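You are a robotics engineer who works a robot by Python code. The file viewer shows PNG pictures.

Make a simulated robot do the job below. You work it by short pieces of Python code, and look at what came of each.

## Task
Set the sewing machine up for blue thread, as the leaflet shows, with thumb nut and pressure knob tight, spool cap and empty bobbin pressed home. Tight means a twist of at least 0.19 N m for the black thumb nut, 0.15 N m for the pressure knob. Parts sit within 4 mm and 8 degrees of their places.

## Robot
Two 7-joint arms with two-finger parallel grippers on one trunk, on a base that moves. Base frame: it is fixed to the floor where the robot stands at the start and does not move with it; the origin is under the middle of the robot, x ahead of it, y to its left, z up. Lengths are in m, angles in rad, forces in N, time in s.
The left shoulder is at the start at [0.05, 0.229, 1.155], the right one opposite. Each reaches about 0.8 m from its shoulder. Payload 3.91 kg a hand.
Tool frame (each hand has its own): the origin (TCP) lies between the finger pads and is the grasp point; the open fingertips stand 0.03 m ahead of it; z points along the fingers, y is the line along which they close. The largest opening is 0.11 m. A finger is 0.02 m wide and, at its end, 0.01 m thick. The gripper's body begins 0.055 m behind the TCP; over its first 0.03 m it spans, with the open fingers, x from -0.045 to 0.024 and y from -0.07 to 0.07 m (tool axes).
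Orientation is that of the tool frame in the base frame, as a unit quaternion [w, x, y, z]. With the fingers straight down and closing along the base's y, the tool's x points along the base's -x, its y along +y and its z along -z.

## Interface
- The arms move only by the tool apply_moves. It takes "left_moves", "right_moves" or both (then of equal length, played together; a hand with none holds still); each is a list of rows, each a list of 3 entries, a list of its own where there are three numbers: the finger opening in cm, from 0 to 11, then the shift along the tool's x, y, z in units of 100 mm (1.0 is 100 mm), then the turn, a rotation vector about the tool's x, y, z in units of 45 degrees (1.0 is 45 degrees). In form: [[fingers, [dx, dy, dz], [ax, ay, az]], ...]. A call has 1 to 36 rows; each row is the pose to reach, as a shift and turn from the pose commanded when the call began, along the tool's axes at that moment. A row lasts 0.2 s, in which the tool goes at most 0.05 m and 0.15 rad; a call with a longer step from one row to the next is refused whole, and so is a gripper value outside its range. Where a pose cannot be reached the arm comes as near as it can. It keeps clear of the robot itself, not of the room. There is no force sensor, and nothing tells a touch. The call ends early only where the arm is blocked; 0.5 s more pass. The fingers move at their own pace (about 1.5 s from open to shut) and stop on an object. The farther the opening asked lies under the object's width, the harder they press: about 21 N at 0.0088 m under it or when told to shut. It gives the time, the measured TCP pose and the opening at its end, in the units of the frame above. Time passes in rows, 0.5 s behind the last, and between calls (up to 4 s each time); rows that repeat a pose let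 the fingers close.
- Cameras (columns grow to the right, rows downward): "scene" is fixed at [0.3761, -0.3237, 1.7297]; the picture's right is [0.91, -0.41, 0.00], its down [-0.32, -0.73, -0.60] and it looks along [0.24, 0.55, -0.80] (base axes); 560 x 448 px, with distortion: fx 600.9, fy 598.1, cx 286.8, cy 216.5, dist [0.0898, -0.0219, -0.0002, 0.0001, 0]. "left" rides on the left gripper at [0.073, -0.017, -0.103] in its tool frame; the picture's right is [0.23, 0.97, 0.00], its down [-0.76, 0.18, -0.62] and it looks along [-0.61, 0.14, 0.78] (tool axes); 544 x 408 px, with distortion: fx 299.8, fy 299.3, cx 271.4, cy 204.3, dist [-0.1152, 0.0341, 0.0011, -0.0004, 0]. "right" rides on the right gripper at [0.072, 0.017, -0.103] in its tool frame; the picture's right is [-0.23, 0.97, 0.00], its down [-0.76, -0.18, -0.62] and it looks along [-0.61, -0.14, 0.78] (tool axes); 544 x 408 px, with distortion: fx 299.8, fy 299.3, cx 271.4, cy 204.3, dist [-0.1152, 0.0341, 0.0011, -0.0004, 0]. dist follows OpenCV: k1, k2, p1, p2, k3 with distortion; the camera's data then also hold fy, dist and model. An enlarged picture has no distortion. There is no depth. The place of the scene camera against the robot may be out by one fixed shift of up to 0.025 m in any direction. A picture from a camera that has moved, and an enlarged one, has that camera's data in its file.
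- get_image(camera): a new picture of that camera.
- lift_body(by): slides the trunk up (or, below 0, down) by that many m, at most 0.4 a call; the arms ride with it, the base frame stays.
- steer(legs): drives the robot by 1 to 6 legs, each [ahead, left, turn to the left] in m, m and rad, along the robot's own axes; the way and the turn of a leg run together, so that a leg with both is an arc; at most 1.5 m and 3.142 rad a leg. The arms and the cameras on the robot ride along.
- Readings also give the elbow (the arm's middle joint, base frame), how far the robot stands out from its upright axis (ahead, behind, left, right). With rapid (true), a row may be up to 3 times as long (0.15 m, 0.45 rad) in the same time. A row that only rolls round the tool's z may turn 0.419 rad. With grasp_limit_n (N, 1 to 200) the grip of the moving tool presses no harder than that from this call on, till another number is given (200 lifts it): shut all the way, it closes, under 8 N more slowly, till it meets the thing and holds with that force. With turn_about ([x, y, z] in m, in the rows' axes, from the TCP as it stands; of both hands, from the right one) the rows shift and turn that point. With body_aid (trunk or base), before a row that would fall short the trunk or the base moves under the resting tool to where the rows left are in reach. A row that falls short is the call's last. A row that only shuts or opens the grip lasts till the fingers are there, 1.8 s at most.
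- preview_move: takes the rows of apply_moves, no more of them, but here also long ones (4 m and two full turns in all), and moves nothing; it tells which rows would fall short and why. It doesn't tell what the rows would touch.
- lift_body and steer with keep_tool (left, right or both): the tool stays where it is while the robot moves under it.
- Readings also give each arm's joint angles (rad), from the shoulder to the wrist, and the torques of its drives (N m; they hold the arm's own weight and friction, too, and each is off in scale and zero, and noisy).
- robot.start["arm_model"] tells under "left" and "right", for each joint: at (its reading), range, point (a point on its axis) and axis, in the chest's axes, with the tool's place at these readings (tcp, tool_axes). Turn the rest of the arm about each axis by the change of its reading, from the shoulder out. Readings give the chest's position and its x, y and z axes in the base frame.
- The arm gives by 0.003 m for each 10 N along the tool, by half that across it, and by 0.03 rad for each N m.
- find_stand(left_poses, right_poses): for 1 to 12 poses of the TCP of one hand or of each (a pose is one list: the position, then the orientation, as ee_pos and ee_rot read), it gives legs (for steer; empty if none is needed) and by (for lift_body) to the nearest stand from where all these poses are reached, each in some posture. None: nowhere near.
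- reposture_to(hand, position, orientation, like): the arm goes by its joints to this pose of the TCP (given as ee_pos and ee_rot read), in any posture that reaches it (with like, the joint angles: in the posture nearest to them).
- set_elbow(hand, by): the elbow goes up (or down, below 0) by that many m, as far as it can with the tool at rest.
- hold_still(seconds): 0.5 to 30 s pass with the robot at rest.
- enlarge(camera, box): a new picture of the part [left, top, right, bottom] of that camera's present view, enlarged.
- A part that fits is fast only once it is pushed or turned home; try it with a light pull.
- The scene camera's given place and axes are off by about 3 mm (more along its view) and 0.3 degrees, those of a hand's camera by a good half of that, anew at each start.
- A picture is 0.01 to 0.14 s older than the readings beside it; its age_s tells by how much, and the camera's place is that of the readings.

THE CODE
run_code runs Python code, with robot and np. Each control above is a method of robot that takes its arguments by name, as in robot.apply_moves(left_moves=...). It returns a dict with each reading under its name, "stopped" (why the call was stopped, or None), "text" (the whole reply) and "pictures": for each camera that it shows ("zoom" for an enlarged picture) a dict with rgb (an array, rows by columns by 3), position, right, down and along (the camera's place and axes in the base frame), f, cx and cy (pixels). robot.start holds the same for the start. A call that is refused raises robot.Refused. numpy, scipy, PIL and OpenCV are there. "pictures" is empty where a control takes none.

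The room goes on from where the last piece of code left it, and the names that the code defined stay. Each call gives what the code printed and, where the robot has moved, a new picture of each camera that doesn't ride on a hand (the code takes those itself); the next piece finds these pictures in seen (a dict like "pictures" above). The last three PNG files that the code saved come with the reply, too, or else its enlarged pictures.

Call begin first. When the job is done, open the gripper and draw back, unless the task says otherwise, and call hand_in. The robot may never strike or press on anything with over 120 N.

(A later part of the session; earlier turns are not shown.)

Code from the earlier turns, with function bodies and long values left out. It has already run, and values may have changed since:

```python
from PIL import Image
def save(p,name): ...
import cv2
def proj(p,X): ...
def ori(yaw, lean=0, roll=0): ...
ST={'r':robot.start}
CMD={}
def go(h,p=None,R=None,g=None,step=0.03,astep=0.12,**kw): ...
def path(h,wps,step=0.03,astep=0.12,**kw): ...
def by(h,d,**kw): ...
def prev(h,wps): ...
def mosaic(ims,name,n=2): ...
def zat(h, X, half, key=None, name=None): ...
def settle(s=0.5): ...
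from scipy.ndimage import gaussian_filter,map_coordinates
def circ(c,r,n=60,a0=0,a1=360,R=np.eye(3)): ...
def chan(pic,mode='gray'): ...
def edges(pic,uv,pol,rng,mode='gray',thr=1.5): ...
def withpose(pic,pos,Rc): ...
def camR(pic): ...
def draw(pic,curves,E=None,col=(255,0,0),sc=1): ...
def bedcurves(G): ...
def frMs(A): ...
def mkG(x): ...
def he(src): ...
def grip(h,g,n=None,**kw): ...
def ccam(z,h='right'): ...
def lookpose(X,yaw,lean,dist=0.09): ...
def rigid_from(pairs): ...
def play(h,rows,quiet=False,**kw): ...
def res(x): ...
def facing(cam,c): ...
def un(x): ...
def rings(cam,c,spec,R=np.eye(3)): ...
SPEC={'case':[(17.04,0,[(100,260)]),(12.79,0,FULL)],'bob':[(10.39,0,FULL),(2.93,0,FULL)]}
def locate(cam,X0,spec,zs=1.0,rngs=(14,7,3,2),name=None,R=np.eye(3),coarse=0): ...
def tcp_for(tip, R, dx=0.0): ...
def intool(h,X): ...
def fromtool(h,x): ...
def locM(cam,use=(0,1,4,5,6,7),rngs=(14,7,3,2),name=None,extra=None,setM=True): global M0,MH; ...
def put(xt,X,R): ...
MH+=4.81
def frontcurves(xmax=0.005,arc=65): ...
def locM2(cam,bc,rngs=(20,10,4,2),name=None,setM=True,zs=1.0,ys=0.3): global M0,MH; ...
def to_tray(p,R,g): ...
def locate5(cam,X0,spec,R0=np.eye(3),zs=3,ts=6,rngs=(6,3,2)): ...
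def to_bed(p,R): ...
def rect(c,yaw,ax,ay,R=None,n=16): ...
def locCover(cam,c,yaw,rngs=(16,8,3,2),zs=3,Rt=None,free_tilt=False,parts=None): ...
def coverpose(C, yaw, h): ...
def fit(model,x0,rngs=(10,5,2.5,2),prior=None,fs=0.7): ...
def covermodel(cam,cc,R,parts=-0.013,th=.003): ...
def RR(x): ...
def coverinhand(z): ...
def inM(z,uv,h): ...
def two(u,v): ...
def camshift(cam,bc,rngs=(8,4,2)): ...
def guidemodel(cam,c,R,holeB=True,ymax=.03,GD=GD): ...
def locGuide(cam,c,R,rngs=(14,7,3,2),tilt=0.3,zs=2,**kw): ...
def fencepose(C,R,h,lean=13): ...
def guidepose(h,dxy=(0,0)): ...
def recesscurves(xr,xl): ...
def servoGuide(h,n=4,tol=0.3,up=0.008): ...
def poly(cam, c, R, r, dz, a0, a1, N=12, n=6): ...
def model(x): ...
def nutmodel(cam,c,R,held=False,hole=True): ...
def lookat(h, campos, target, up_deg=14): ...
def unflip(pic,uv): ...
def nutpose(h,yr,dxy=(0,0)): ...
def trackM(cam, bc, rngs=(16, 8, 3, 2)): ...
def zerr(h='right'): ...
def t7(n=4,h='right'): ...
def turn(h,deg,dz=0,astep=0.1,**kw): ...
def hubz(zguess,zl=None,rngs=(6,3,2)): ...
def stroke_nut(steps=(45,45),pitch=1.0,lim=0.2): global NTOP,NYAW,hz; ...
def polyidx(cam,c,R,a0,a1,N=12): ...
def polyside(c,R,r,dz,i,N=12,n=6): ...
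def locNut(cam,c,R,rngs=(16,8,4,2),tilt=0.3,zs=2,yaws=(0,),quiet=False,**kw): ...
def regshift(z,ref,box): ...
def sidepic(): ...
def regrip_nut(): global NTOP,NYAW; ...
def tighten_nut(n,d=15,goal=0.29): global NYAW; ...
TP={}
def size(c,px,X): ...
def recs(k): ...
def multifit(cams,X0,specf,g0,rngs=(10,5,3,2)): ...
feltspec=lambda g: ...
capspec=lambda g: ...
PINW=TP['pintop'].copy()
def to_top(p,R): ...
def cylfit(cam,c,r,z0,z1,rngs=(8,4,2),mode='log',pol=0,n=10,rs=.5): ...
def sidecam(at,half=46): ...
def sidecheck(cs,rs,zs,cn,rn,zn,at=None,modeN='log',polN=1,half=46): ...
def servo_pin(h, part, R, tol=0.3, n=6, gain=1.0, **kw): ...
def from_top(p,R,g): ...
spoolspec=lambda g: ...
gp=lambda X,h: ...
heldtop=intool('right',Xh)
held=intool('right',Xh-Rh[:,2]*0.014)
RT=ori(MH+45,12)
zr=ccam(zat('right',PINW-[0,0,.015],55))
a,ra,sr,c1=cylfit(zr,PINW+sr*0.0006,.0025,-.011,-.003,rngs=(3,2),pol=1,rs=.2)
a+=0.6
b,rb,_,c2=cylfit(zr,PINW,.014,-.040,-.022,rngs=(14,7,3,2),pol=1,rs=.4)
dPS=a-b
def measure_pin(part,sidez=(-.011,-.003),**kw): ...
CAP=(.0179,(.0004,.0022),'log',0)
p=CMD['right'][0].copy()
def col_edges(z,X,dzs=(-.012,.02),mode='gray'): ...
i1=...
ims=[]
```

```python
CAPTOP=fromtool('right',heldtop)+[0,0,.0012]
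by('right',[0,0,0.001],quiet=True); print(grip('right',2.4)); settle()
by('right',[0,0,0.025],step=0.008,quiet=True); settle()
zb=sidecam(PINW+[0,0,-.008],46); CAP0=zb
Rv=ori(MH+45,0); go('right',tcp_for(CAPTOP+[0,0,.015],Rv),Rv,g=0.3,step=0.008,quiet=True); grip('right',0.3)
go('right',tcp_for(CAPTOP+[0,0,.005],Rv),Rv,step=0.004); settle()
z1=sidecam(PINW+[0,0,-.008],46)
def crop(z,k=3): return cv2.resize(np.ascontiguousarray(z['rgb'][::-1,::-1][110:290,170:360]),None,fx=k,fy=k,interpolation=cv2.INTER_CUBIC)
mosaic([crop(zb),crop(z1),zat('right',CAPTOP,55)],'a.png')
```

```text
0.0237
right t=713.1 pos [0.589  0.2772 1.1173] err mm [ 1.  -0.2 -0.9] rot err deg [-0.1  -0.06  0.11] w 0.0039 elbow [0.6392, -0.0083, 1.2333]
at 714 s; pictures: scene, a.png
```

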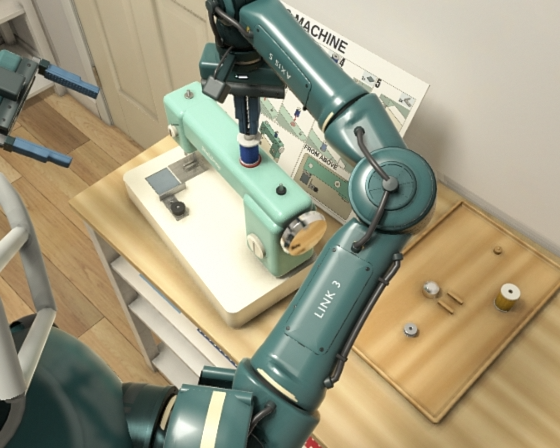

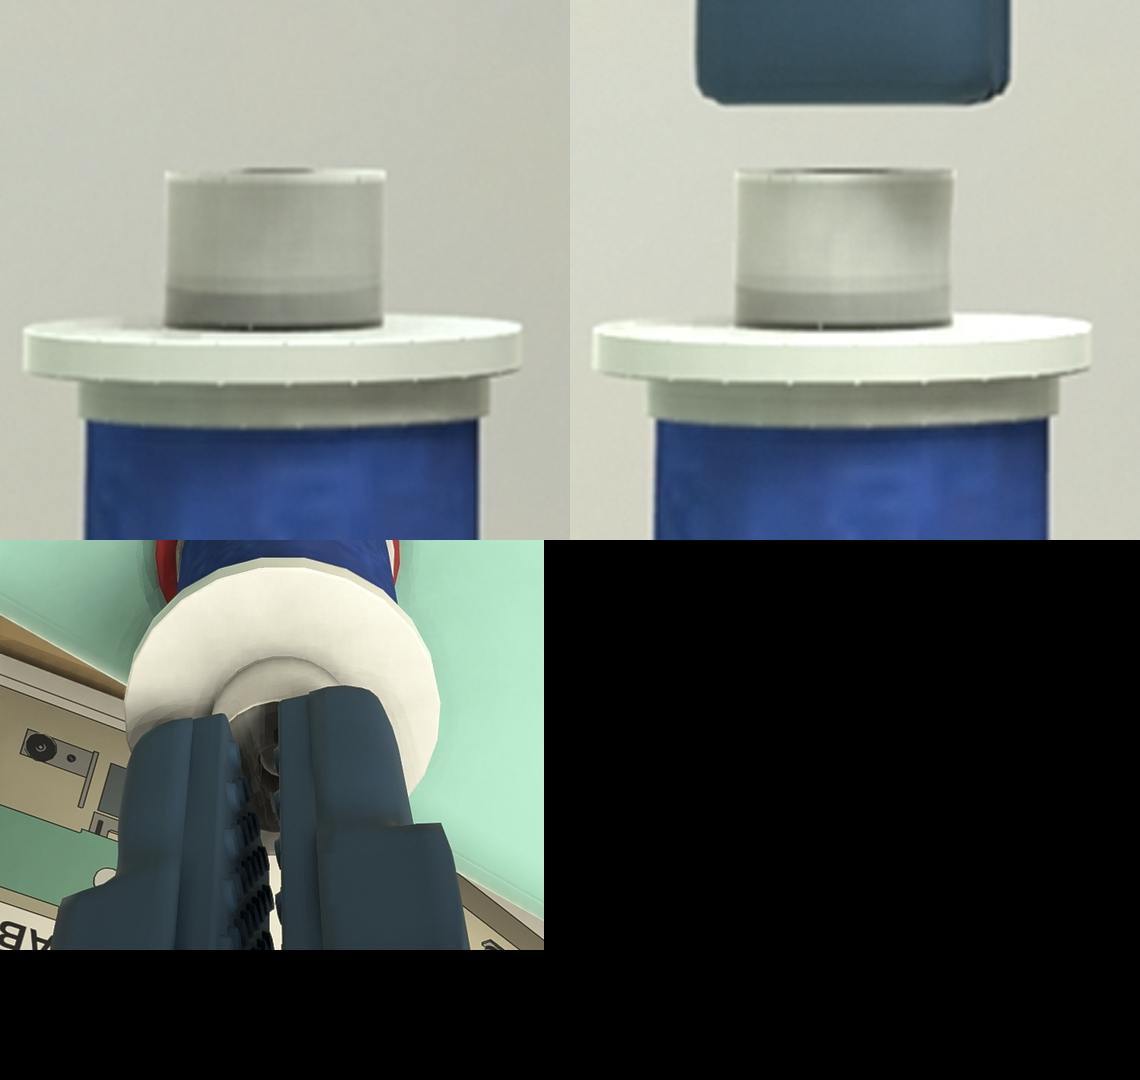

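```python
def edge_z(z,X,z0,z1,pol,w=0.004,mode='gray'):
    # height (mm above X) of a level edge near X, from a profile averaged sideways
    s=np.arange(z0,z1,0.00004); r=np.array(z['right']); r=r*[1,1,0]/np.linalg.norm(r[:2])
    g=np.mean([map_coordinates(chan(z,mode),proj(z,X+r*k+s[:,None]*[0,0,1.]).T[::-1],order=1) for k in np.linspace(-w,w,15)],0)
    d=np.gradient(gaussian_filter(g,4))*pol; return s[d.argmax()]*1000
def capgauge(z):
    # lower edge of the cap's flange, and upper edge of the blue thread, on the near side
    return edge_z(z,PINW,-.0165,-.0115,1),edge_z(z,PINW,-.021,-.014,1)
print(capgauge(CAP0),capgauge(z1)); ims=[crop(z1,2)]
for h in(0.0,-.002,-.004,-.006,-.0075,-.009):
    go('right',tcp_for(CAPTOP+[0,0,h],Rv),Rv,step=0.0015,quiet=True); settle()
    zl=sidecam(PINW+[0,0,-.008],46); a,b=capgauge(zl); print(h,zerr(),ST['r']['right_joint torques'],'cap %.2f thread %.2f gap %.2f'%(a,b,a-b)); ims.append(crop(zl,2))
settle(1.0)
go('right',tcp_for(CAPTOP+[0,0,.012],Rv),Rv,step=0.004,quiet=True); settle()
zl=sidecam(PINW+[0,0,-.008],46); a,b=capgauge(zl); print('after: cap %.2f thread %.2f gap %.2f'%(a,b,a-b)); ims.append(crop(zl,2)); mosaic(ims,'a.png',3)
```

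```text
(np.float64(-14.180000000000096), np.float64(-14.280000000000275)) (np.float64(-14.140000000000096), np.float64(-14.280000000000275))
0.0 [ 0.8 -0.1 -0.1] [11.86, -2.26, 5.75, -2.98, -0.16, -0.29, 0.02] cap -14.14 thread -14.28 gap 0.14
-0.002 [ 0.6 -0.3  1.9] [10.37, -1.78, 5.16, -1.97, 0.31, 0.09, 0.02] cap -14.02 thread -17.08 gap 3.06
-0.004 [ 0.5 -0.4  3.9] [8.42, -2.73, 3.66, -1.44, 0.44, 0.26, 0.06] cap -14.14 thread -14.28 gap 0.14
-0.006 [ 0.5 -0.4  5.9] [7.22, -2.84, 2.46, -0.76, 0.25, -0.11, 0.12] cap -14.46 thread -14.48 gap 0.02
-0.0075 [ 0.4 -0.4  7.4] [5.14, -2.94, 1.57, -0.38, 0.32, -0.17, 0.04] cap -14.58 thread -14.60 gap 0.02
-0.009 [ 0.4 -0.5  8.9] [4.03, -2.94, 0.57, 0.7, 0.46, -0.13, 0.03] cap -14.74 thread -14.72 gap -0.02
after: cap -14.26 thread -14.32 gap 0.06
at 723 s; pictures: scene, a.png
```

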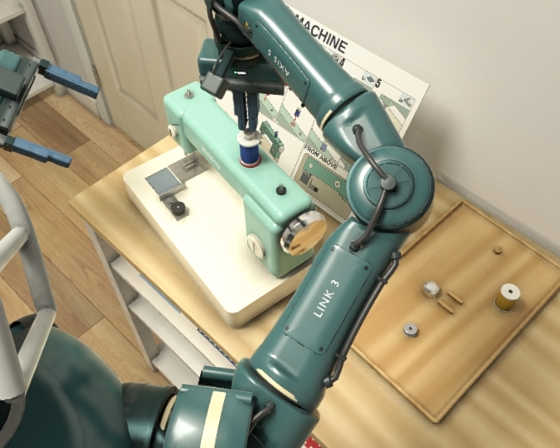

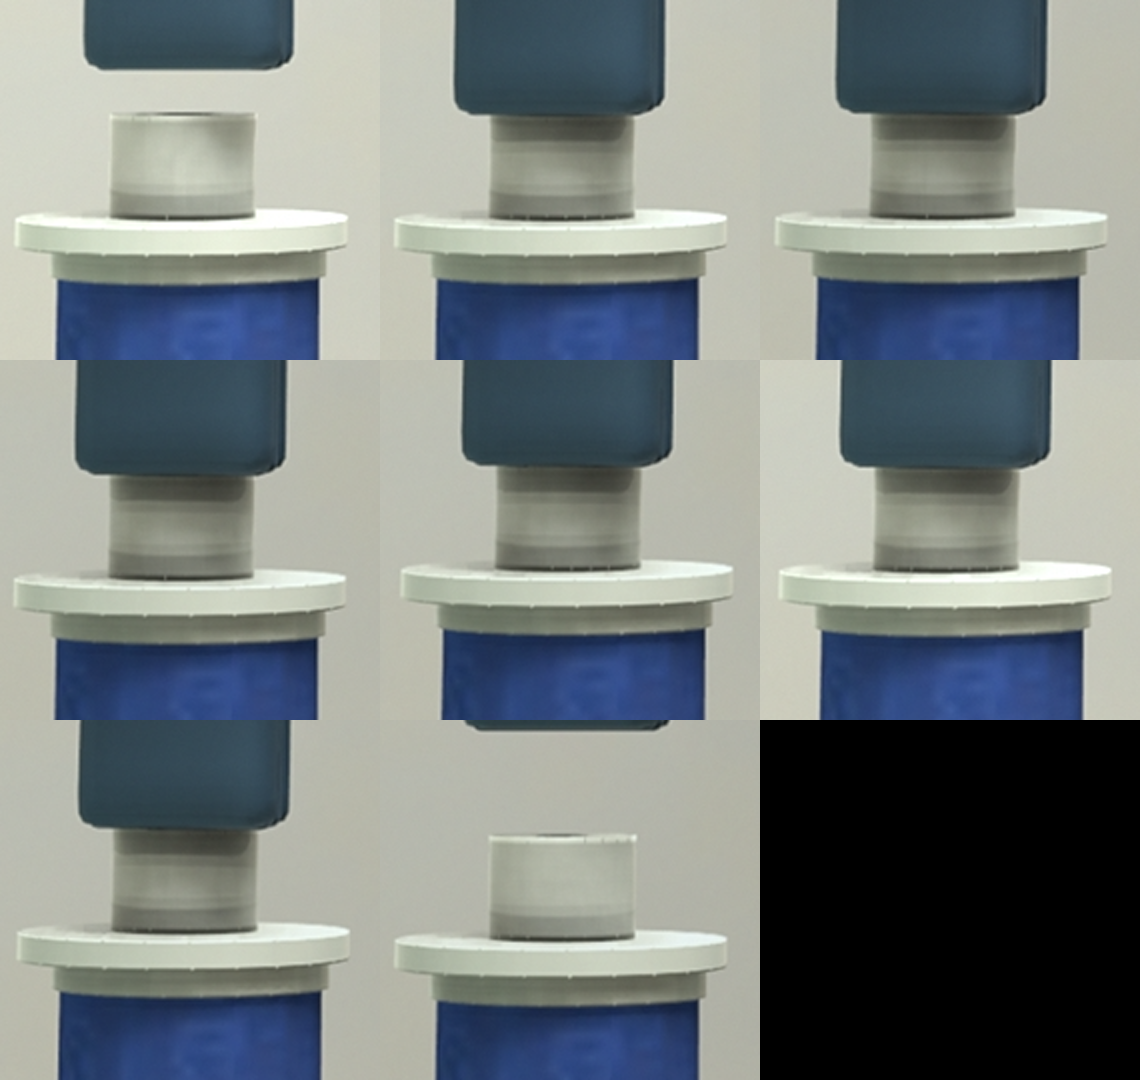

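```python
grip('right',2.4)
go('right',tcp_for(CAPTOP+[0,0,-.007],Rv),Rv,step=0.004,quiet=True); settle()
z=ccam(zat('right',CAPTOP-[0,0,.005],50)); Xh,i0=locate(z,CAPTOP,SPEC['capheld'],rngs=(16,8,4,2)); e=intool('right',Xh); print(e*1000)
if abs(e[1])>0.0004 and abs(e[1])<.002: by('right',Rv[:,1]*e[1],quiet=True)
print(grip('right',0,n=2,grasp_limit_n=1.5)); settle(1.0); print(ST['r']['right_gripper_width'])
ims=[crop(sidecam(PINW+[0,0,-.008],46),2)]
for k in range(2):
    by('right',[0,0,0.0018],step=0.001,quiet=True); settle(); zl=sidecam(PINW+[0,0,-.008],46); print(zerr(),ST['r']['right_joint torques'],ST['r']['right_gripper_width']); ims.append(crop(zl,2))
mosaic(ims,'a.png',3)
```

```text
located [0.5876 0.277  1.0833] shift mm [-0.39 -0.39  0.07] res px 0.01
[ 0.5424  0.1269 22.9293]
0.0156
0.0157
[-0.8  1.7 -1.3] [12.71, -0.52, 5.92, -3.93, -0.59, 0.01, 0.07] 0.0157
[ 0.6  0.4 -1.1] [12.06, -1.78, 5.43, -3.28, -0.24, -0.08, 0.03] 0.0157
at 731 s; pictures: scene, a.png
```

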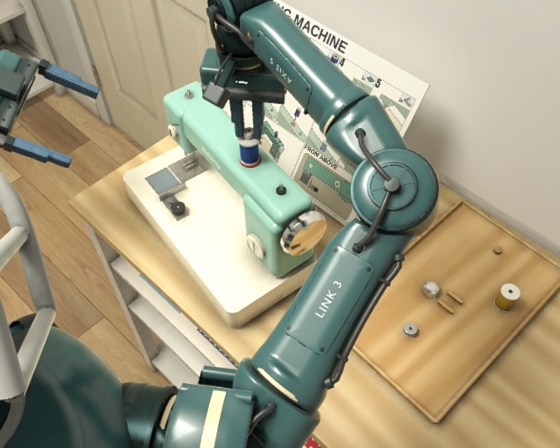

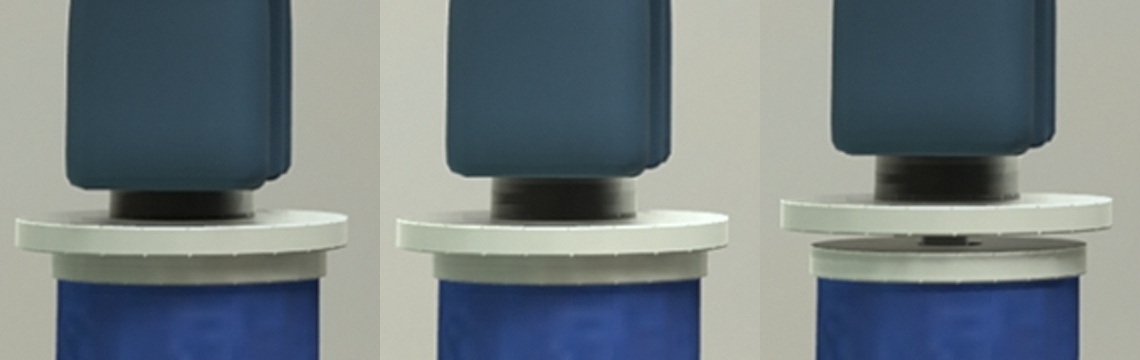

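```python
ims=[]
by('right',[0,0,-0.0022],step=0.001,quiet=True); settle(); print(zerr(),t7(3).round(2)); ims.append(crop(sidecam(PINW+[0,0,-.008],46),2))
for k in range(2):
    by('right',[0,0,0.0012],step=0.001,quiet=True); settle(); zl=sidecam(PINW+[0,0,-.008],46); print(zerr(),t7(3).round(2),ST['r']['right_gripper_width']); ims.append(crop(zl,2))
mosaic(ims,'a.png',3)
```

```text
[ 1.2  0.4 -1.4] [12.   -1.61  5.78 -3.12 -0.21 -0.19  0.02]
[ 1.2  0.4 -2.6] [12.09 -1.9   5.65 -3.1  -0.2  -0.19  0.01] 0.0157
[ 1.3 -0.1 -2.1] [11.92 -1.99  5.9  -3.23 -0.19 -0.24  0.03] 0.0157
at 739 s; pictures: scene, a.png
```

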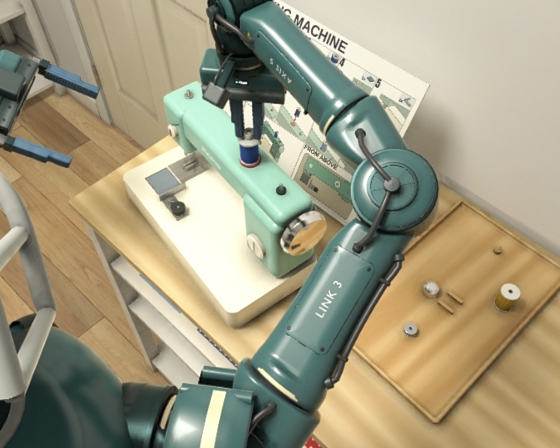

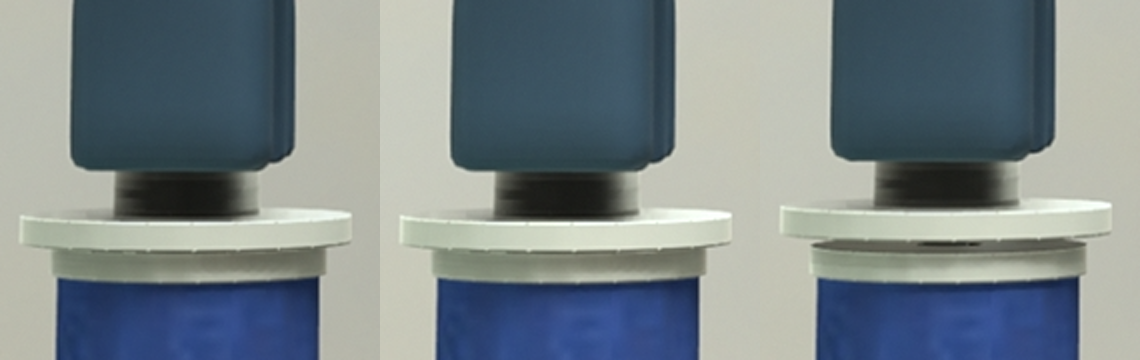

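```python
by('right',[0,0,-0.0022],step=0.001,quiet=True); settle()
grip('right',2.4,grasp_limit_n=200)
def press(top,R,depth=.009,g=0.3,above=.012):
    go('right',tcp_for(top+[0,0,above],R),R,step=0.005,quiet=True); grip('right',g)
    go('right',tcp_for(top+[0,0,.002],R),R,step=0.004,quiet=True)
    go('right',tcp_for(top+[0,0,-depth],R),R,step=0.0015,quiet=True); settle(1.0); print('pressing',zerr(),ST['r']['right_joint torques'])
    go('right',tcp_for(top+[0,0,above],R),R,step=0.004,quiet=True); settle()
CAPTOP=np.r_[Xh[:2],CAPTOP[2]]
press(CAPTOP,Rv); ims=[crop(sidecam(PINW+[0,0,-.008],46),2)]
grip('right',2.4)
go('right',tcp_for(CAPTOP+[0,0,-.008],Rv),Rv,step=0.004,quiet=True); by('right',[0,0,.002],step=.001,quiet=True); settle()
for it in range(4):
    z=ccam(zat('right',CAPTOP-[0,0,.005],50)); Xh,i0=locate(z,CAPTOP,SPEC['capheld'],rngs=(16,8,4,2)); e=intool('right',Xh); print(e*1000)
    if abs(e[1])<0.0003: break
    by('right',Rv[:,1]*e[1]*.7,quiet=True); settle()
print(grip('right',0,n=2,grasp_limit_n=1.0)); settle(1.0); print(t7(2).round(2))
ims.append(crop(sidecam(PINW+[0,0,-.008],46),2))
by('right',[0,0,0.0016],step=0.0004,quiet=True); zl=sidecam(PINW+[0,0,-.008],46); print(zerr(),ST['r']['right_joint torques'],t7(2).round(2),ST['r']['right_gripper_width']); ims.append(crop(zl,2))
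mosaic(ims,'a.png',3)
```

```text
pressing [1.2 1.2 9. ] [5.32, -3.24, 1.55, -0.05, 0.33, -0.14, 0.01]
located [0.5871 0.277  1.0828] shift mm [-0.48  0.03 -0.43] res px 0.02
[ 0.23    0.4238 24.4269]
located [0.5869 0.2772 1.0829] shift mm [-0.69  0.17 -0.33] res px 0.03
[ 0.2204  0.3838 24.3319]
located [0.5875 0.2769 1.0829] shift mm [-0.01 -0.1  -0.31] res px 0.03
[ 0.0908 -0.6092 24.3116]
located [0.5879 0.2767 1.0828] shift mm [ 0.37 -0.31 -0.34] res px 0.02
[ 0.0694 -0.617  24.3379]
0.0157
[11.9  -1.74  5.73 -3.44 -0.36 -0.02  0.04]
[ 1.5 -0.  -2.1] [12.26, -2.31, 6.45, -3.36, -0.12, -0.09, 0.0] [12.46 -2.04  6.2  -3.48 -0.24 -0.32 -0.  ] 0.0156
at 761 s; pictures: scene, a.png
```

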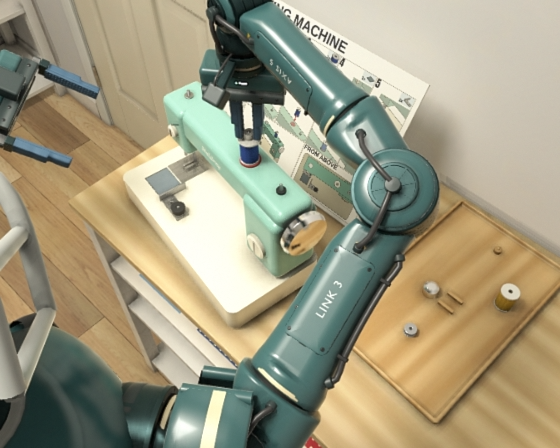

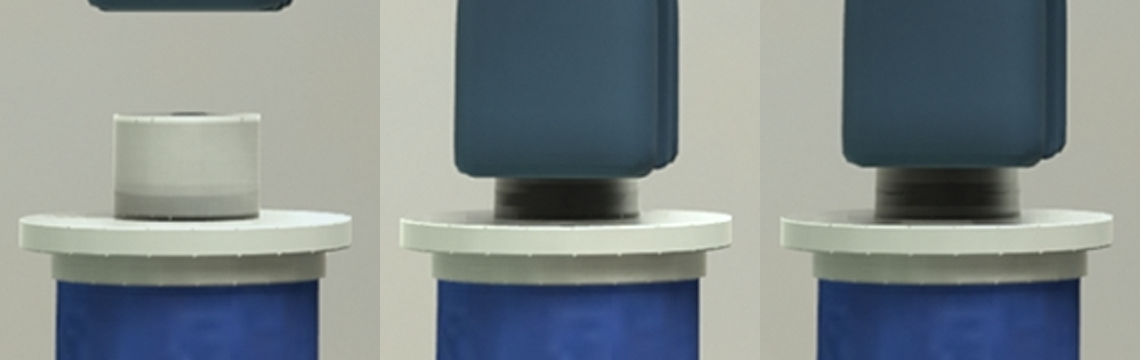

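```python
grip('right',2.4,grasp_limit_n=200)
press(CAPTOP,Rv,depth=.0085); i0=crop(sidecam(PINW+[0,0,-.008],46),2)
Rg=ori(10,10); Xe=np.array([0.7505,-0.001,0.8165]); gp=lambda X,h:tcp_for(X+[0,0,h],Rg,0.0)
from_top(gp(Xe,.04),Rg,3.2); go('right',gp(Xe,.02),Rg,step=0.008); settle()
z=ccam(zat('right',Xe-[0,0,.004],46)); Xe,i1=locate(z,Xe,SPEC['bob'],rngs=(28,14,6,3,2)); mosaic([i0,i1,z],'a.png')
```

```text
pressing [0.  0.3 7.2] [5.04, -3.37, 1.08, -0.02, 0.36, -0.09, 0.01]
every row is in reach
right t=774.9 pos [ 0.7447 -0.0008  0.8863] err mm [-0.7  1.1  0.3] rot err deg [-0.31 -0.05  0.23] w 0.0323 elbow [0.6676, -0.304, 1.074]
right t=775.8 pos [ 0.7465 -0.0033  0.8656] err mm [ 1.1 -1.4 -0.4] rot err deg [-0.31 -0.05  0.23] w 0.0323 elbow [0.6676, -0.304, 1.074]
located [0.7499 0.0022 0.8137] shift mm [-0.64  3.24 -2.79] res px 0.90
at 776 s; pictures: scene, a.png
```

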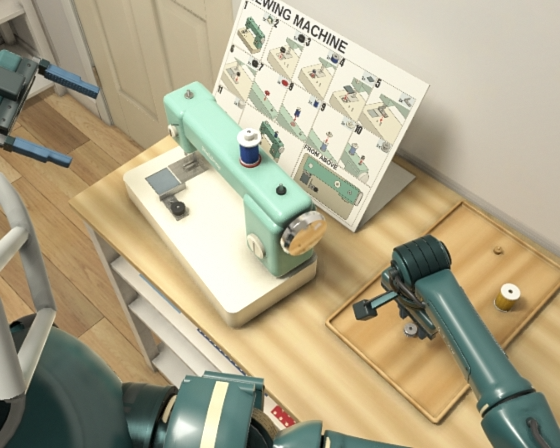

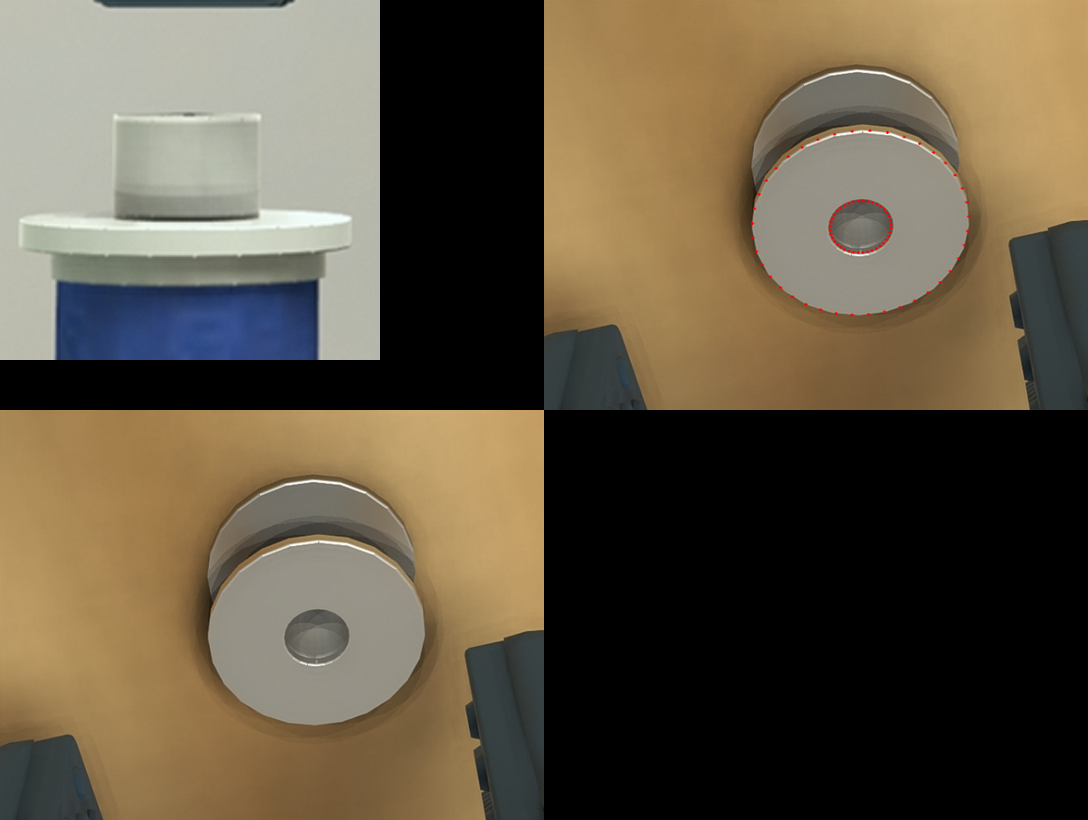

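```python
SPEC['ebob']=[(10.3,0,[(95,265)]),(10.3,-11.3,[(-60,60)]),(3.0,0,[(-80,80)])]
Rg=ori(10,0); Xe[2]=0.8155
go('right',tcp_for(Xe+[0,0,.012],Rg),Rg,g=3.0,step=0.006,quiet=True); settle()
z=ccam(zat('right',Xe-[0,0,.004],46)); chan(z)
bs=lambda g:[(g[0],0,[(95,265)]),(g[0],-g[1],[(-60,60)]),(g[2],0,[(-80,80)])]
x,E,m=fit(lambda x:rings(z,Xe+np.r_[x[:2],0]/1000,bs(x[2:])),[0,0,10.3,11.3,3.0],rngs=(20,10,5,2)); print(x,m); SPEC['ebob']=bs(x[2:]); Xe=Xe+np.r_[x[:2],0]/1000
i0=draw(z,[k[1] for k in rings(z,Xe,SPEC['ebob'])])
Xn_=Xe.copy(); zz=[]
for h in(-.004,-.008,-.0095,-.0105,-.0115,-.0125,-.0135):
    go('right',tcp_for(np.r_[Xn_[:2] if h>-.009 else Xq[:2],Xe[2]+h],Rg),Rg,step=0.003,quiet=True); settle()
    z=ccam(zat('right',Xe-[0,0,.004],46)); print(h,zerr(),ST['r']['right_joint torques'][:4],end=' '); Xn_,i1=locate(z,Xn_,SPEC['ebob'],rngs=(14,7,3,2),zs=3); zz.append(Xn_[2])
    if h>-.009: Xq=Xn_.copy()
    if len(zz)>2 and (zz[-1]<zz[1]-0.0012): break
mosaic([i0,i1],'a.png')
```

```text
[-0.5662 -0.0131 10.2701 10.6111  3.0971] 0.19587239466946288
-0.004 [ 0.  -1.5 -1. ] [5.35, -4.31, 7.07, -0.26] located [0.7489 0.003  0.815 ] shift mm [-0.44  0.76 -0.48] res px 0.23
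-0.008 [ 0.5 -0.1 -1.5] [5.64, -4.72, 6.76, 0.09] located [0.7484 0.0026 0.8158] shift mm [-0.41 -0.35  0.82] res px 0.22
-0.0095 [-0.7 -0.7 -0.8] [5.28, -4.68, 6.49, 0.23] located [0.749  0.0019 0.8152] shift mm [ 0.58 -0.75 -0.59] res px 0.23
-0.0105 [-0.6  0.5 -0. ] [4.66, -4.09, 6.24, -0.33] located [0.7491 0.0018 0.8146] shift mm [ 0.04 -0.09 -0.68] res px 0.23
at 783 s; pictures: scene, a.png
```

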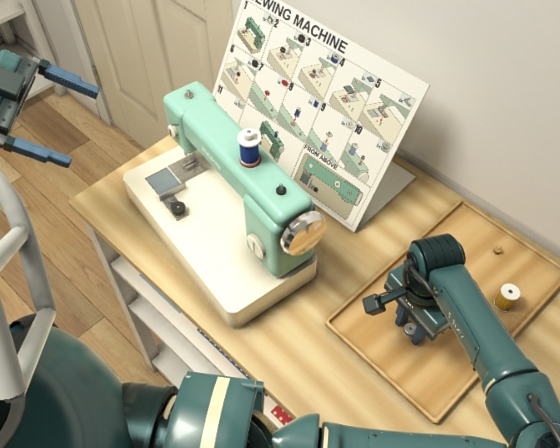

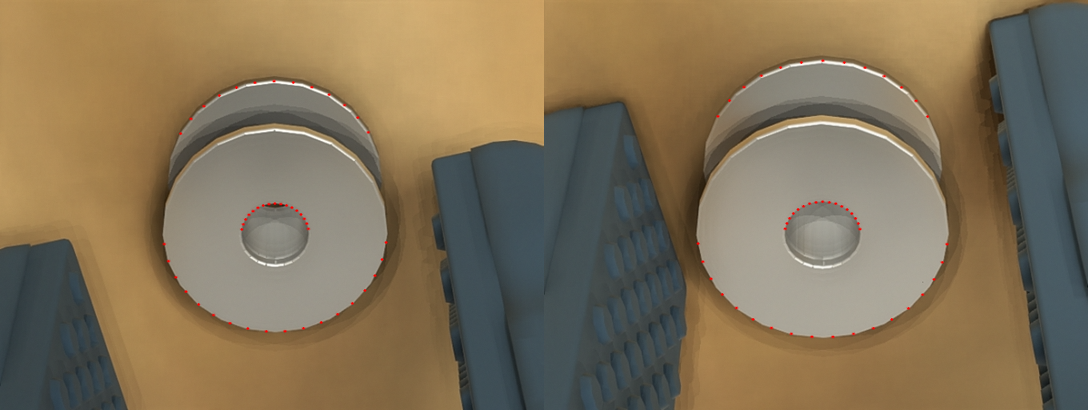

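```python
for k in range(3):
    by('right',[0,0,-.001],quiet=True); settle()
    z=ccam(zat('right',Xe-[0,0,.004],46)); print(zerr(),t7(2)[:4].round(2),end=' '); Xn_,i1=locate(z,Xn_,SPEC['ebob'],rngs=(14,7,3,2),zs=3); e=intool('right',Xn_)*1000; print('   in tool',e)
    if k and abs(e[2]-e_[2])<0.25: break
    e_=e
Image.fromarray(i1).save('a.png')
```

```text
[-0.6  0.5  0.9] [ 4.14 -4.23  5.38 -0.08] located [0.749  0.0017 0.8138] shift mm [-0.02 -0.09 -0.81] res px 0.23
   in tool [-0.4261 -1.0188 20.238 ]
[-0.6  0.6  1.9] [ 3.81 -4.62  4.48  0.  ] located [0.7491 0.0016 0.8128] shift mm [ 0.01 -0.07 -0.99] res px 0.23
   in tool [-0.4276 -1.0929 20.2231]
at 787 s; pictures: scene, a.png
```

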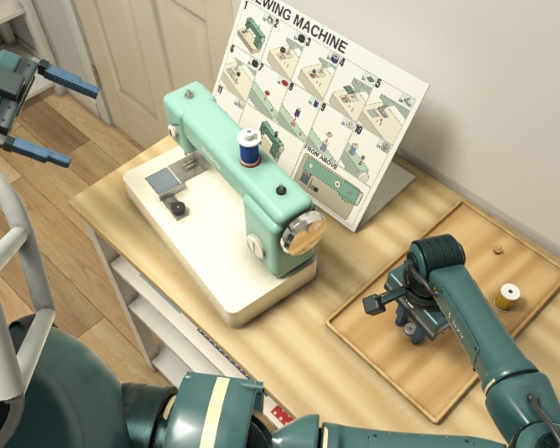

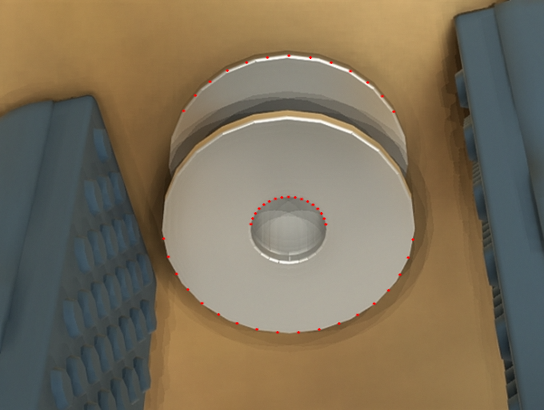

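```python
by('right',[0,0,.0022],step=.001,quiet=True); settle()
z=ccam(zat('right',Xe-[0,0,.004],46)); Xn_,i0=locate(z,Xn_+[0,0,.002],SPEC['ebob'],rngs=(14,7,3,2),zs=3); print('in tool',intool('right',Xn_)*1000)
print(grip('right',0,grasp_limit_n=14)); settle()
by('right',[0,0,0.03],step=0.006); settle()
SPEC['ebobheld']=[(10.27,0,[(125,235)]),(10.27,-10.61,[(-55,55)]),(3.1,0,[(-80,80)])]
C=fromtool('right',np.array([-.0004,0,.0203])); z=ccam(zat('right',C-[0,0,.004],46)); Xh,Rh,i1=locate5(z,C,SPEC['ebobheld'],rngs=(12,6,3,2),zs=.5)
heldtop=intool('right',Xh); held=intool('right',Xh-Rh[:,2]*0.0115); print(heldtop*1000,held*1000)
mosaic([i0,i1],'a.png')
```

```text
located [0.7492 0.0021 0.8147] shift mm [ 0.17  0.46 -0.07] res px 0.23
in tool [-0.675  -0.6655 20.4894]
0.0194
right t=791.3 pos [0.7487 0.0012 0.8635] err mm [ 0.3 -1.4 -1.7] rot err deg [-0.35  0.08 -0.13] w 0.0194 elbow [0.6763, -0.2896, 1.0794]
located [0.7498 0.0025 0.8437] shift mm [ 0.96 -0.2  -1.24] tilt deg (about M x,y) [-0.  -1.1] res px 0.22
[-1.3138 -0.369  21.5434] [-1.5336 -0.3662 33.0413]
at 792 s; pictures: scene, a.png
```

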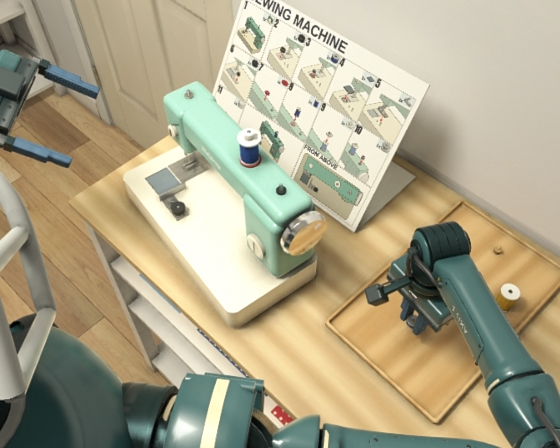

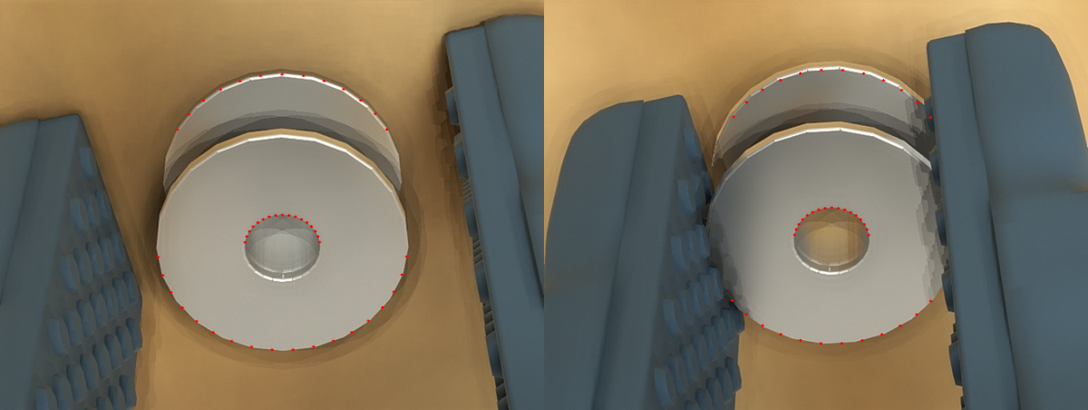

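```python
heldtop=np.array([-.0007,-.0003,.0205]); held=np.array([-.0007,-.0003,.0312])
WW=TP['wtop'].copy(); WDZ=-.0128; RW=ori(MH+45,0)
p=put(held,WW+[0,0,.022],RW); p0,R0=CMD['right']
wps=[([p0[0],p0[1],0.95],R0),([0.72,0.03,1.10],ori(25,5)),([0.66,0.10,1.12],ori(45,0)),(p+[0,0,.025],RW),(p,RW)]; prev('right',wps); path('right',wps,step=0.02); settle()
SPEC['winder']=[(7.95,-16.6,[(-70,70)],'log'),(7.95,-12.8,[(90,135),(225,270)],'log')]
z=ccam(zat('right',WW-[0,0,.003],46)); Xw,i0=locate(z,WW,SPEC['winder'],rngs=(24,12,6,3,2))
zl=sidecam(WW+[0,0,.008])
mosaic([i0,draw(zl,[circ(WW,.0014,8),circ(WW+[0,0,WDZ],.008,16),circ(fromtool('right',held),.0103,16)],col=(255,0,0))[::-1,::-1]],'a.png')
Image.fromarray(crop(zl,5)).save('b.png')
```

```text
every row is in reach
right t=797.7 pos [0.6065 0.199  1.0896] err mm [ 1.5 -0.3 -1.8] rot err deg [-0.2  -0.11 -0.4 ] w 0.0194 elbow [0.6806, -0.0839, 1.2092]
located [0.6054 0.201  1.0369] shift mm [-0.18  1.17 -1.31] res px 0.35
at 798 s; pictures: scene, a.png, b.png
```

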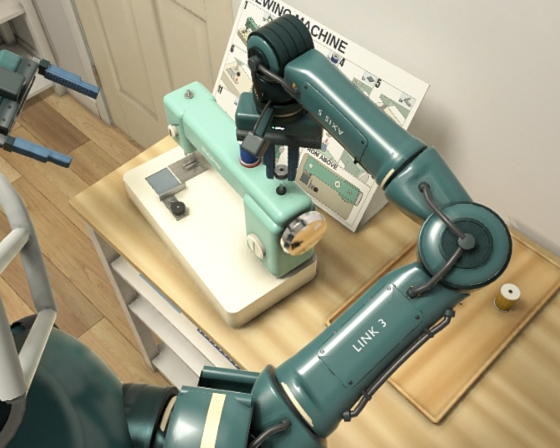

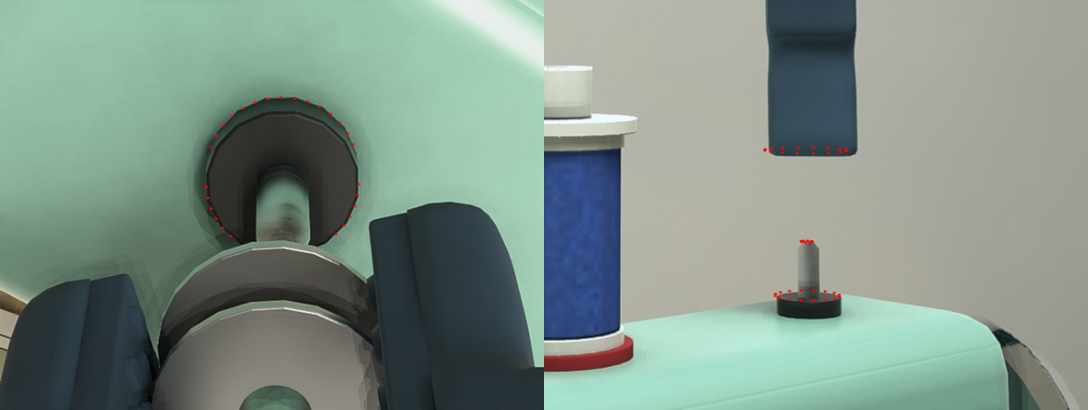

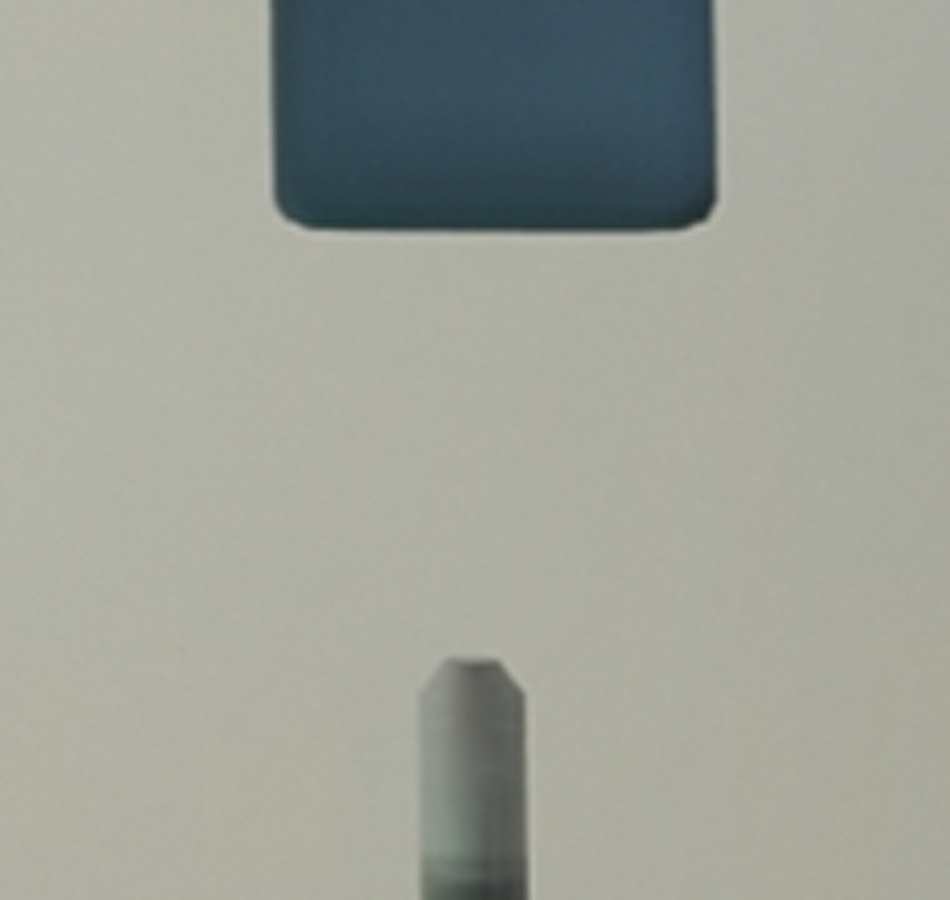

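```python
held=np.array([-.0003,-.0002,.030]); WW=np.r_[Xw[:2],WW[2]+0.002]   # z as the command sees it
WZ=Xw[2]
def measure_w():
    C=fromtool('right',held)
    z=ccam(zat('right',WW-[0,0,.008],46)); X,i0=locate(z,np.r_[WW[:2],WZ],[(7.95,-16.6,[(-72,72)],'log')],rngs=(14,7,3,2),zs=.1)
    d=X-z['position']; d[2]=0; d/=np.linalg.norm(d); sr=np.cross([0,0,1.],d); offR=(C-X)@sr*1000
    zl=sidecam(TP['wtop']); a,ra,s,c1=cylfit(zl,TP['wtop'],.0027,-.008,-.0025,rngs=(10,5,3,2),pol=1)
    F=fromtool('right',np.array([0,.013,.030])); b,rb,s2,c2=cylfit(zl,F,.0104,.003,.009,rngs=(14,6,3,2),pol=1)
    offL=((F+s2*b/1000-CMD['right'][1]@np.array([0,.013,0])+CMD['right'][1]@np.r_[held[:2],0])-(TP['wtop']+s*a/1000))@s*1000
    print('   right %.2f left %.2f (spindle r %.2f, finger half %.2f)'%(offR,offL,ra,rb))
    return np.linalg.solve(np.array([sr[:2],s[:2]]),[offR,offL]),[i0,draw(zl,c1+c2)[::-1,::-1]]
go('right',put(held,WW+[0,0,.006],RW),RW,step=0.004,quiet=True); settle()
for it in range(7):
    e,ims=measure_w(); print(e.round(2))
    if it and np.linalg.norm(e)<0.45 or np.linalg.norm(e)>5: break
    p=CMD['right'][0].copy(); p[:2]-=e/1000*.7; p[2]=put(held,WW+[0,0,.002],RW)[2]; go('right',p,RW,step=0.003,quiet=True); settle()
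mosaic(ims,'a.png')
```

```text
located [0.6059 0.2001 1.0369] shift mm [ 0.41 -0.88  0.  ] res px 0.28
   right 0.91 left 1.09 (spindle r 2.59, finger half 10.68)
[0.02 1.3 ]
located [0.606  0.2002 1.0369] shift mm [ 0.53 -0.77 -0.  ] res px 0.35
   right 0.28 left 0.28 (spindle r 2.56, finger half 10.66)
[-0.04  0.36]
at 801 s; pictures: scene, a.png
```

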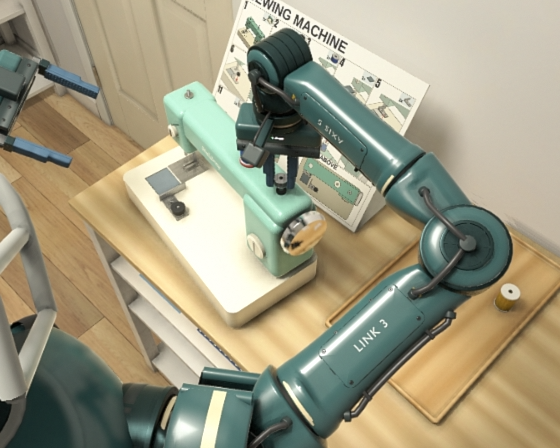

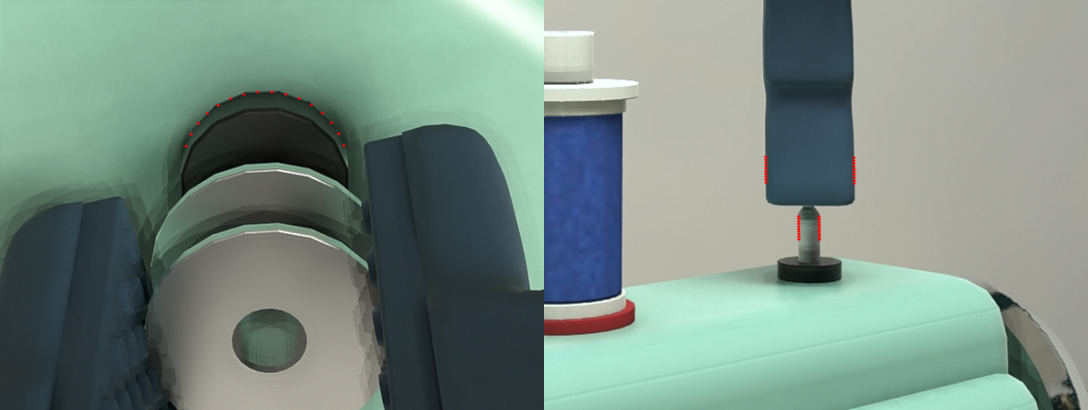

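```python
ims=[]; by('right',[0,-0.0002,0],quiet=True); e0=zerr()[2]
for k in range(8):
    by('right',[0,0,-0.002],step=0.002,quiet=True); settle()
    C=fromtool('right',heldtop); z=ccam(zat('right',C-[0,0,.004],46)); print('cmd bottom %.1f'%((fromtool('right',held)[2]-WW[2])*1000),zerr(),ST['r']['right_joint torques'],end=' ')
    Xh,Rh,i1=locate5(z,C,SPEC['ebobheld'],rngs=(8,4,2),zs=.5); ims.append(i1)
    if zerr()[2]>0.9 or np.linalg.norm(Xh-C)>0.003: break
mosaic([ims[len(ims)//2],i1,sidecam(TP['wtop'])['rgb'][::-1,::-1]],'a.png')
```

```text
cmd bottom 0.0 [0.3 0.  0.7] [9.89, -3.51, 6.16, -2.62, -0.17, -0.23, -0.03] located [0.6047 0.1992 1.052 ] shift mm [-1.04 -0.98  2.34] tilt deg (about M x,y) [-1.   1.6] res px 0.29
cmd bottom -2.0 [ 1.  -0.4 -0.6] [9.88, -2.99, 6.53, -2.83, -0.15, -0.24, 0.05] located [0.6046 0.199  1.0503] shift mm [-1.17 -1.1   2.64] tilt deg (about M x,y) [-1.3  1.6] res px 0.35
at 804 s; pictures: scene, a.png
```

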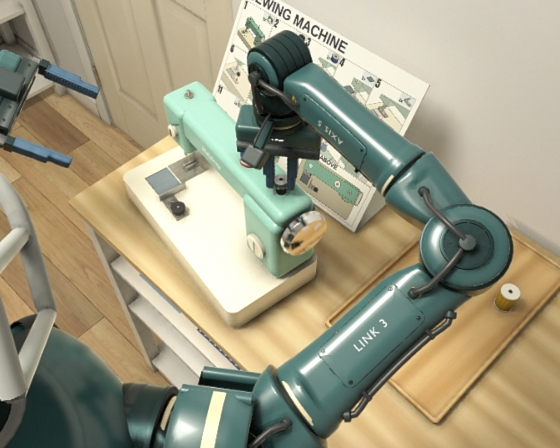

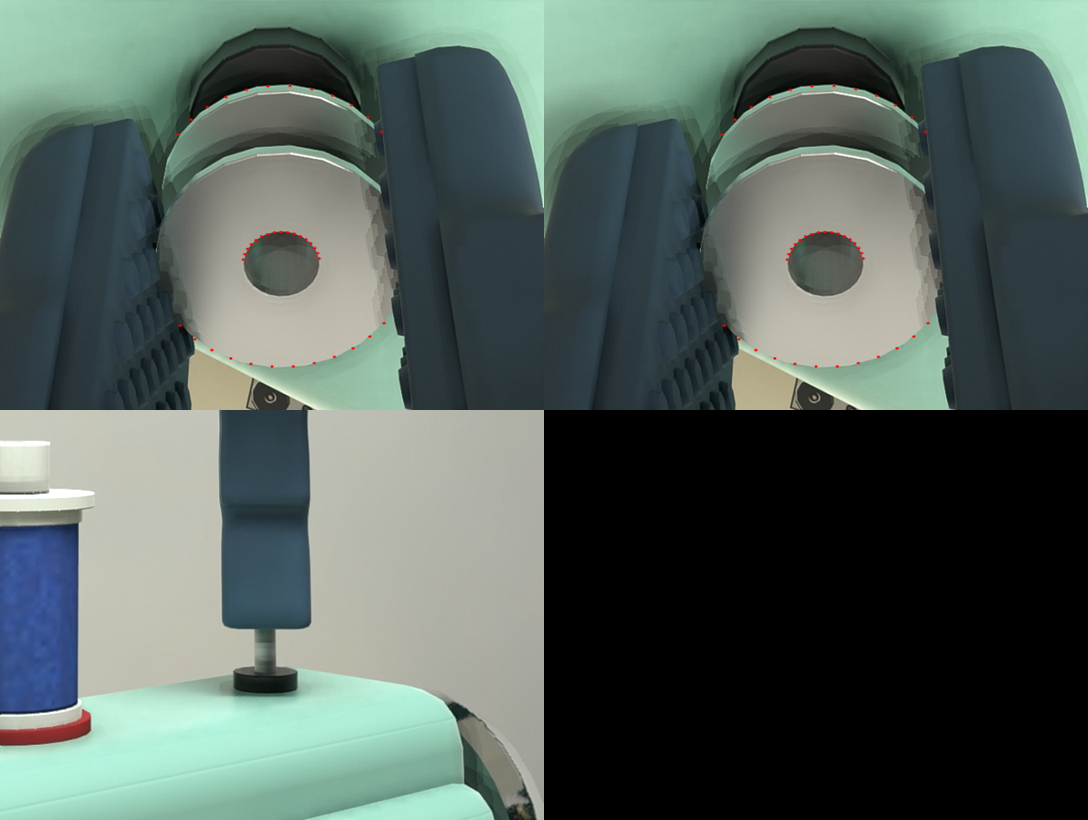

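```python
heldtop=intool('right',Xh); ims=[]
for k in range(7):
    by('right',[0,0,-0.002],step=0.002,quiet=True); settle()
    C=fromtool('right',heldtop); z=ccam(zat('right',C-[0,0,.004],46)); print('cmd bottom %.1f'%((fromtool('right',held)[2]-WW[2])*1000),zerr(),ST['r']['right_joint torques'],end=' ')
    Xh,Rh,i1=locate5(z,C,SPEC['ebobheld'],rngs=(8,4,2),zs=.5); ims.append(i1)
    if zerr()[2]>1.2 or np.linalg.norm(Xh-C)>0.002: break
mosaic([ims[len(ims)//2],i1,sidecam(TP['wtop'])['rgb'][::-1,::-1]],'a.png')
```

```text
cmd bottom -4.0 [ 0.1 -0.9  0.2] [9.95, -2.62, 5.94, -3.11, -0.12, -0.34, 0.02] located [0.6046 0.1991 1.0483] shift mm [ 0.04  0.05 -0.09] tilt deg (about M x,y) [-1.1  1.6] res px 0.34
cmd bottom -6.0 [-0.3  0.8 -0.5] [10.46, -2.97, 6.46, -2.49, -0.08, -0.48, 0.06] located [0.6047 0.1991 1.0461] shift mm [ 0.13  0.12 -0.27] tilt deg (about M x,y) [-1.   1.7] res px 0.35
cmd bottom -8.0 [ 0.9  0.3 -1.3] [10.33, -2.82, 6.41, -2.91, -0.12, -0.32, 0.0] located [0.6047 0.1992 1.044 ] shift mm [ 0.15  0.14 -0.34] tilt deg (about M x,y) [-0.9  1.7] res px 0.32
cmd bottom -10.0 [ 0.4  0.7 -0.4] [10.61, -3.11, 6.42, -3.03, -0.14, -0.31, 0.03] located [0.6047 0.1992 1.0419] shift mm [ 0.16  0.18 -0.45] tilt deg (about M x,y) [-1.   1.7] res px 0.33
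cmd bottom -12.0 [-0.  -0.2 -1.6] [10.11, -3.02, 6.62, -2.71, -0.16, -0.28, -0.01] located [0.6047 0.1992 1.04  ] shift mm [ 0.13  0.15 -0.38] tilt deg (about M x,y) [-1.   1.7] res px 0.43
cmd bottom -14.0 [-0.5 -0.1 -0.1] [9.4, -3.9, 5.7, -2.22, 0.04, -0.45, 0.06] located [0.6047 0.1991 1.0381] shift mm [ 0.12  0.11 -0.28] tilt deg (about M x,y) [-0.9  1.6] res px 0.46
cmd bottom -16.0 [-0.6 -0.1  1.8] [8.01, -3.55, 5.08, -1.71, 0.32, -0.65, 0.03] located [0.6047 0.1992 1.036 ] shift mm [ 0.14  0.13 -0.31] tilt deg (about M x,y) [-1.1  1.7] res px 0.43
at 811 s; pictures: scene, a.png
```

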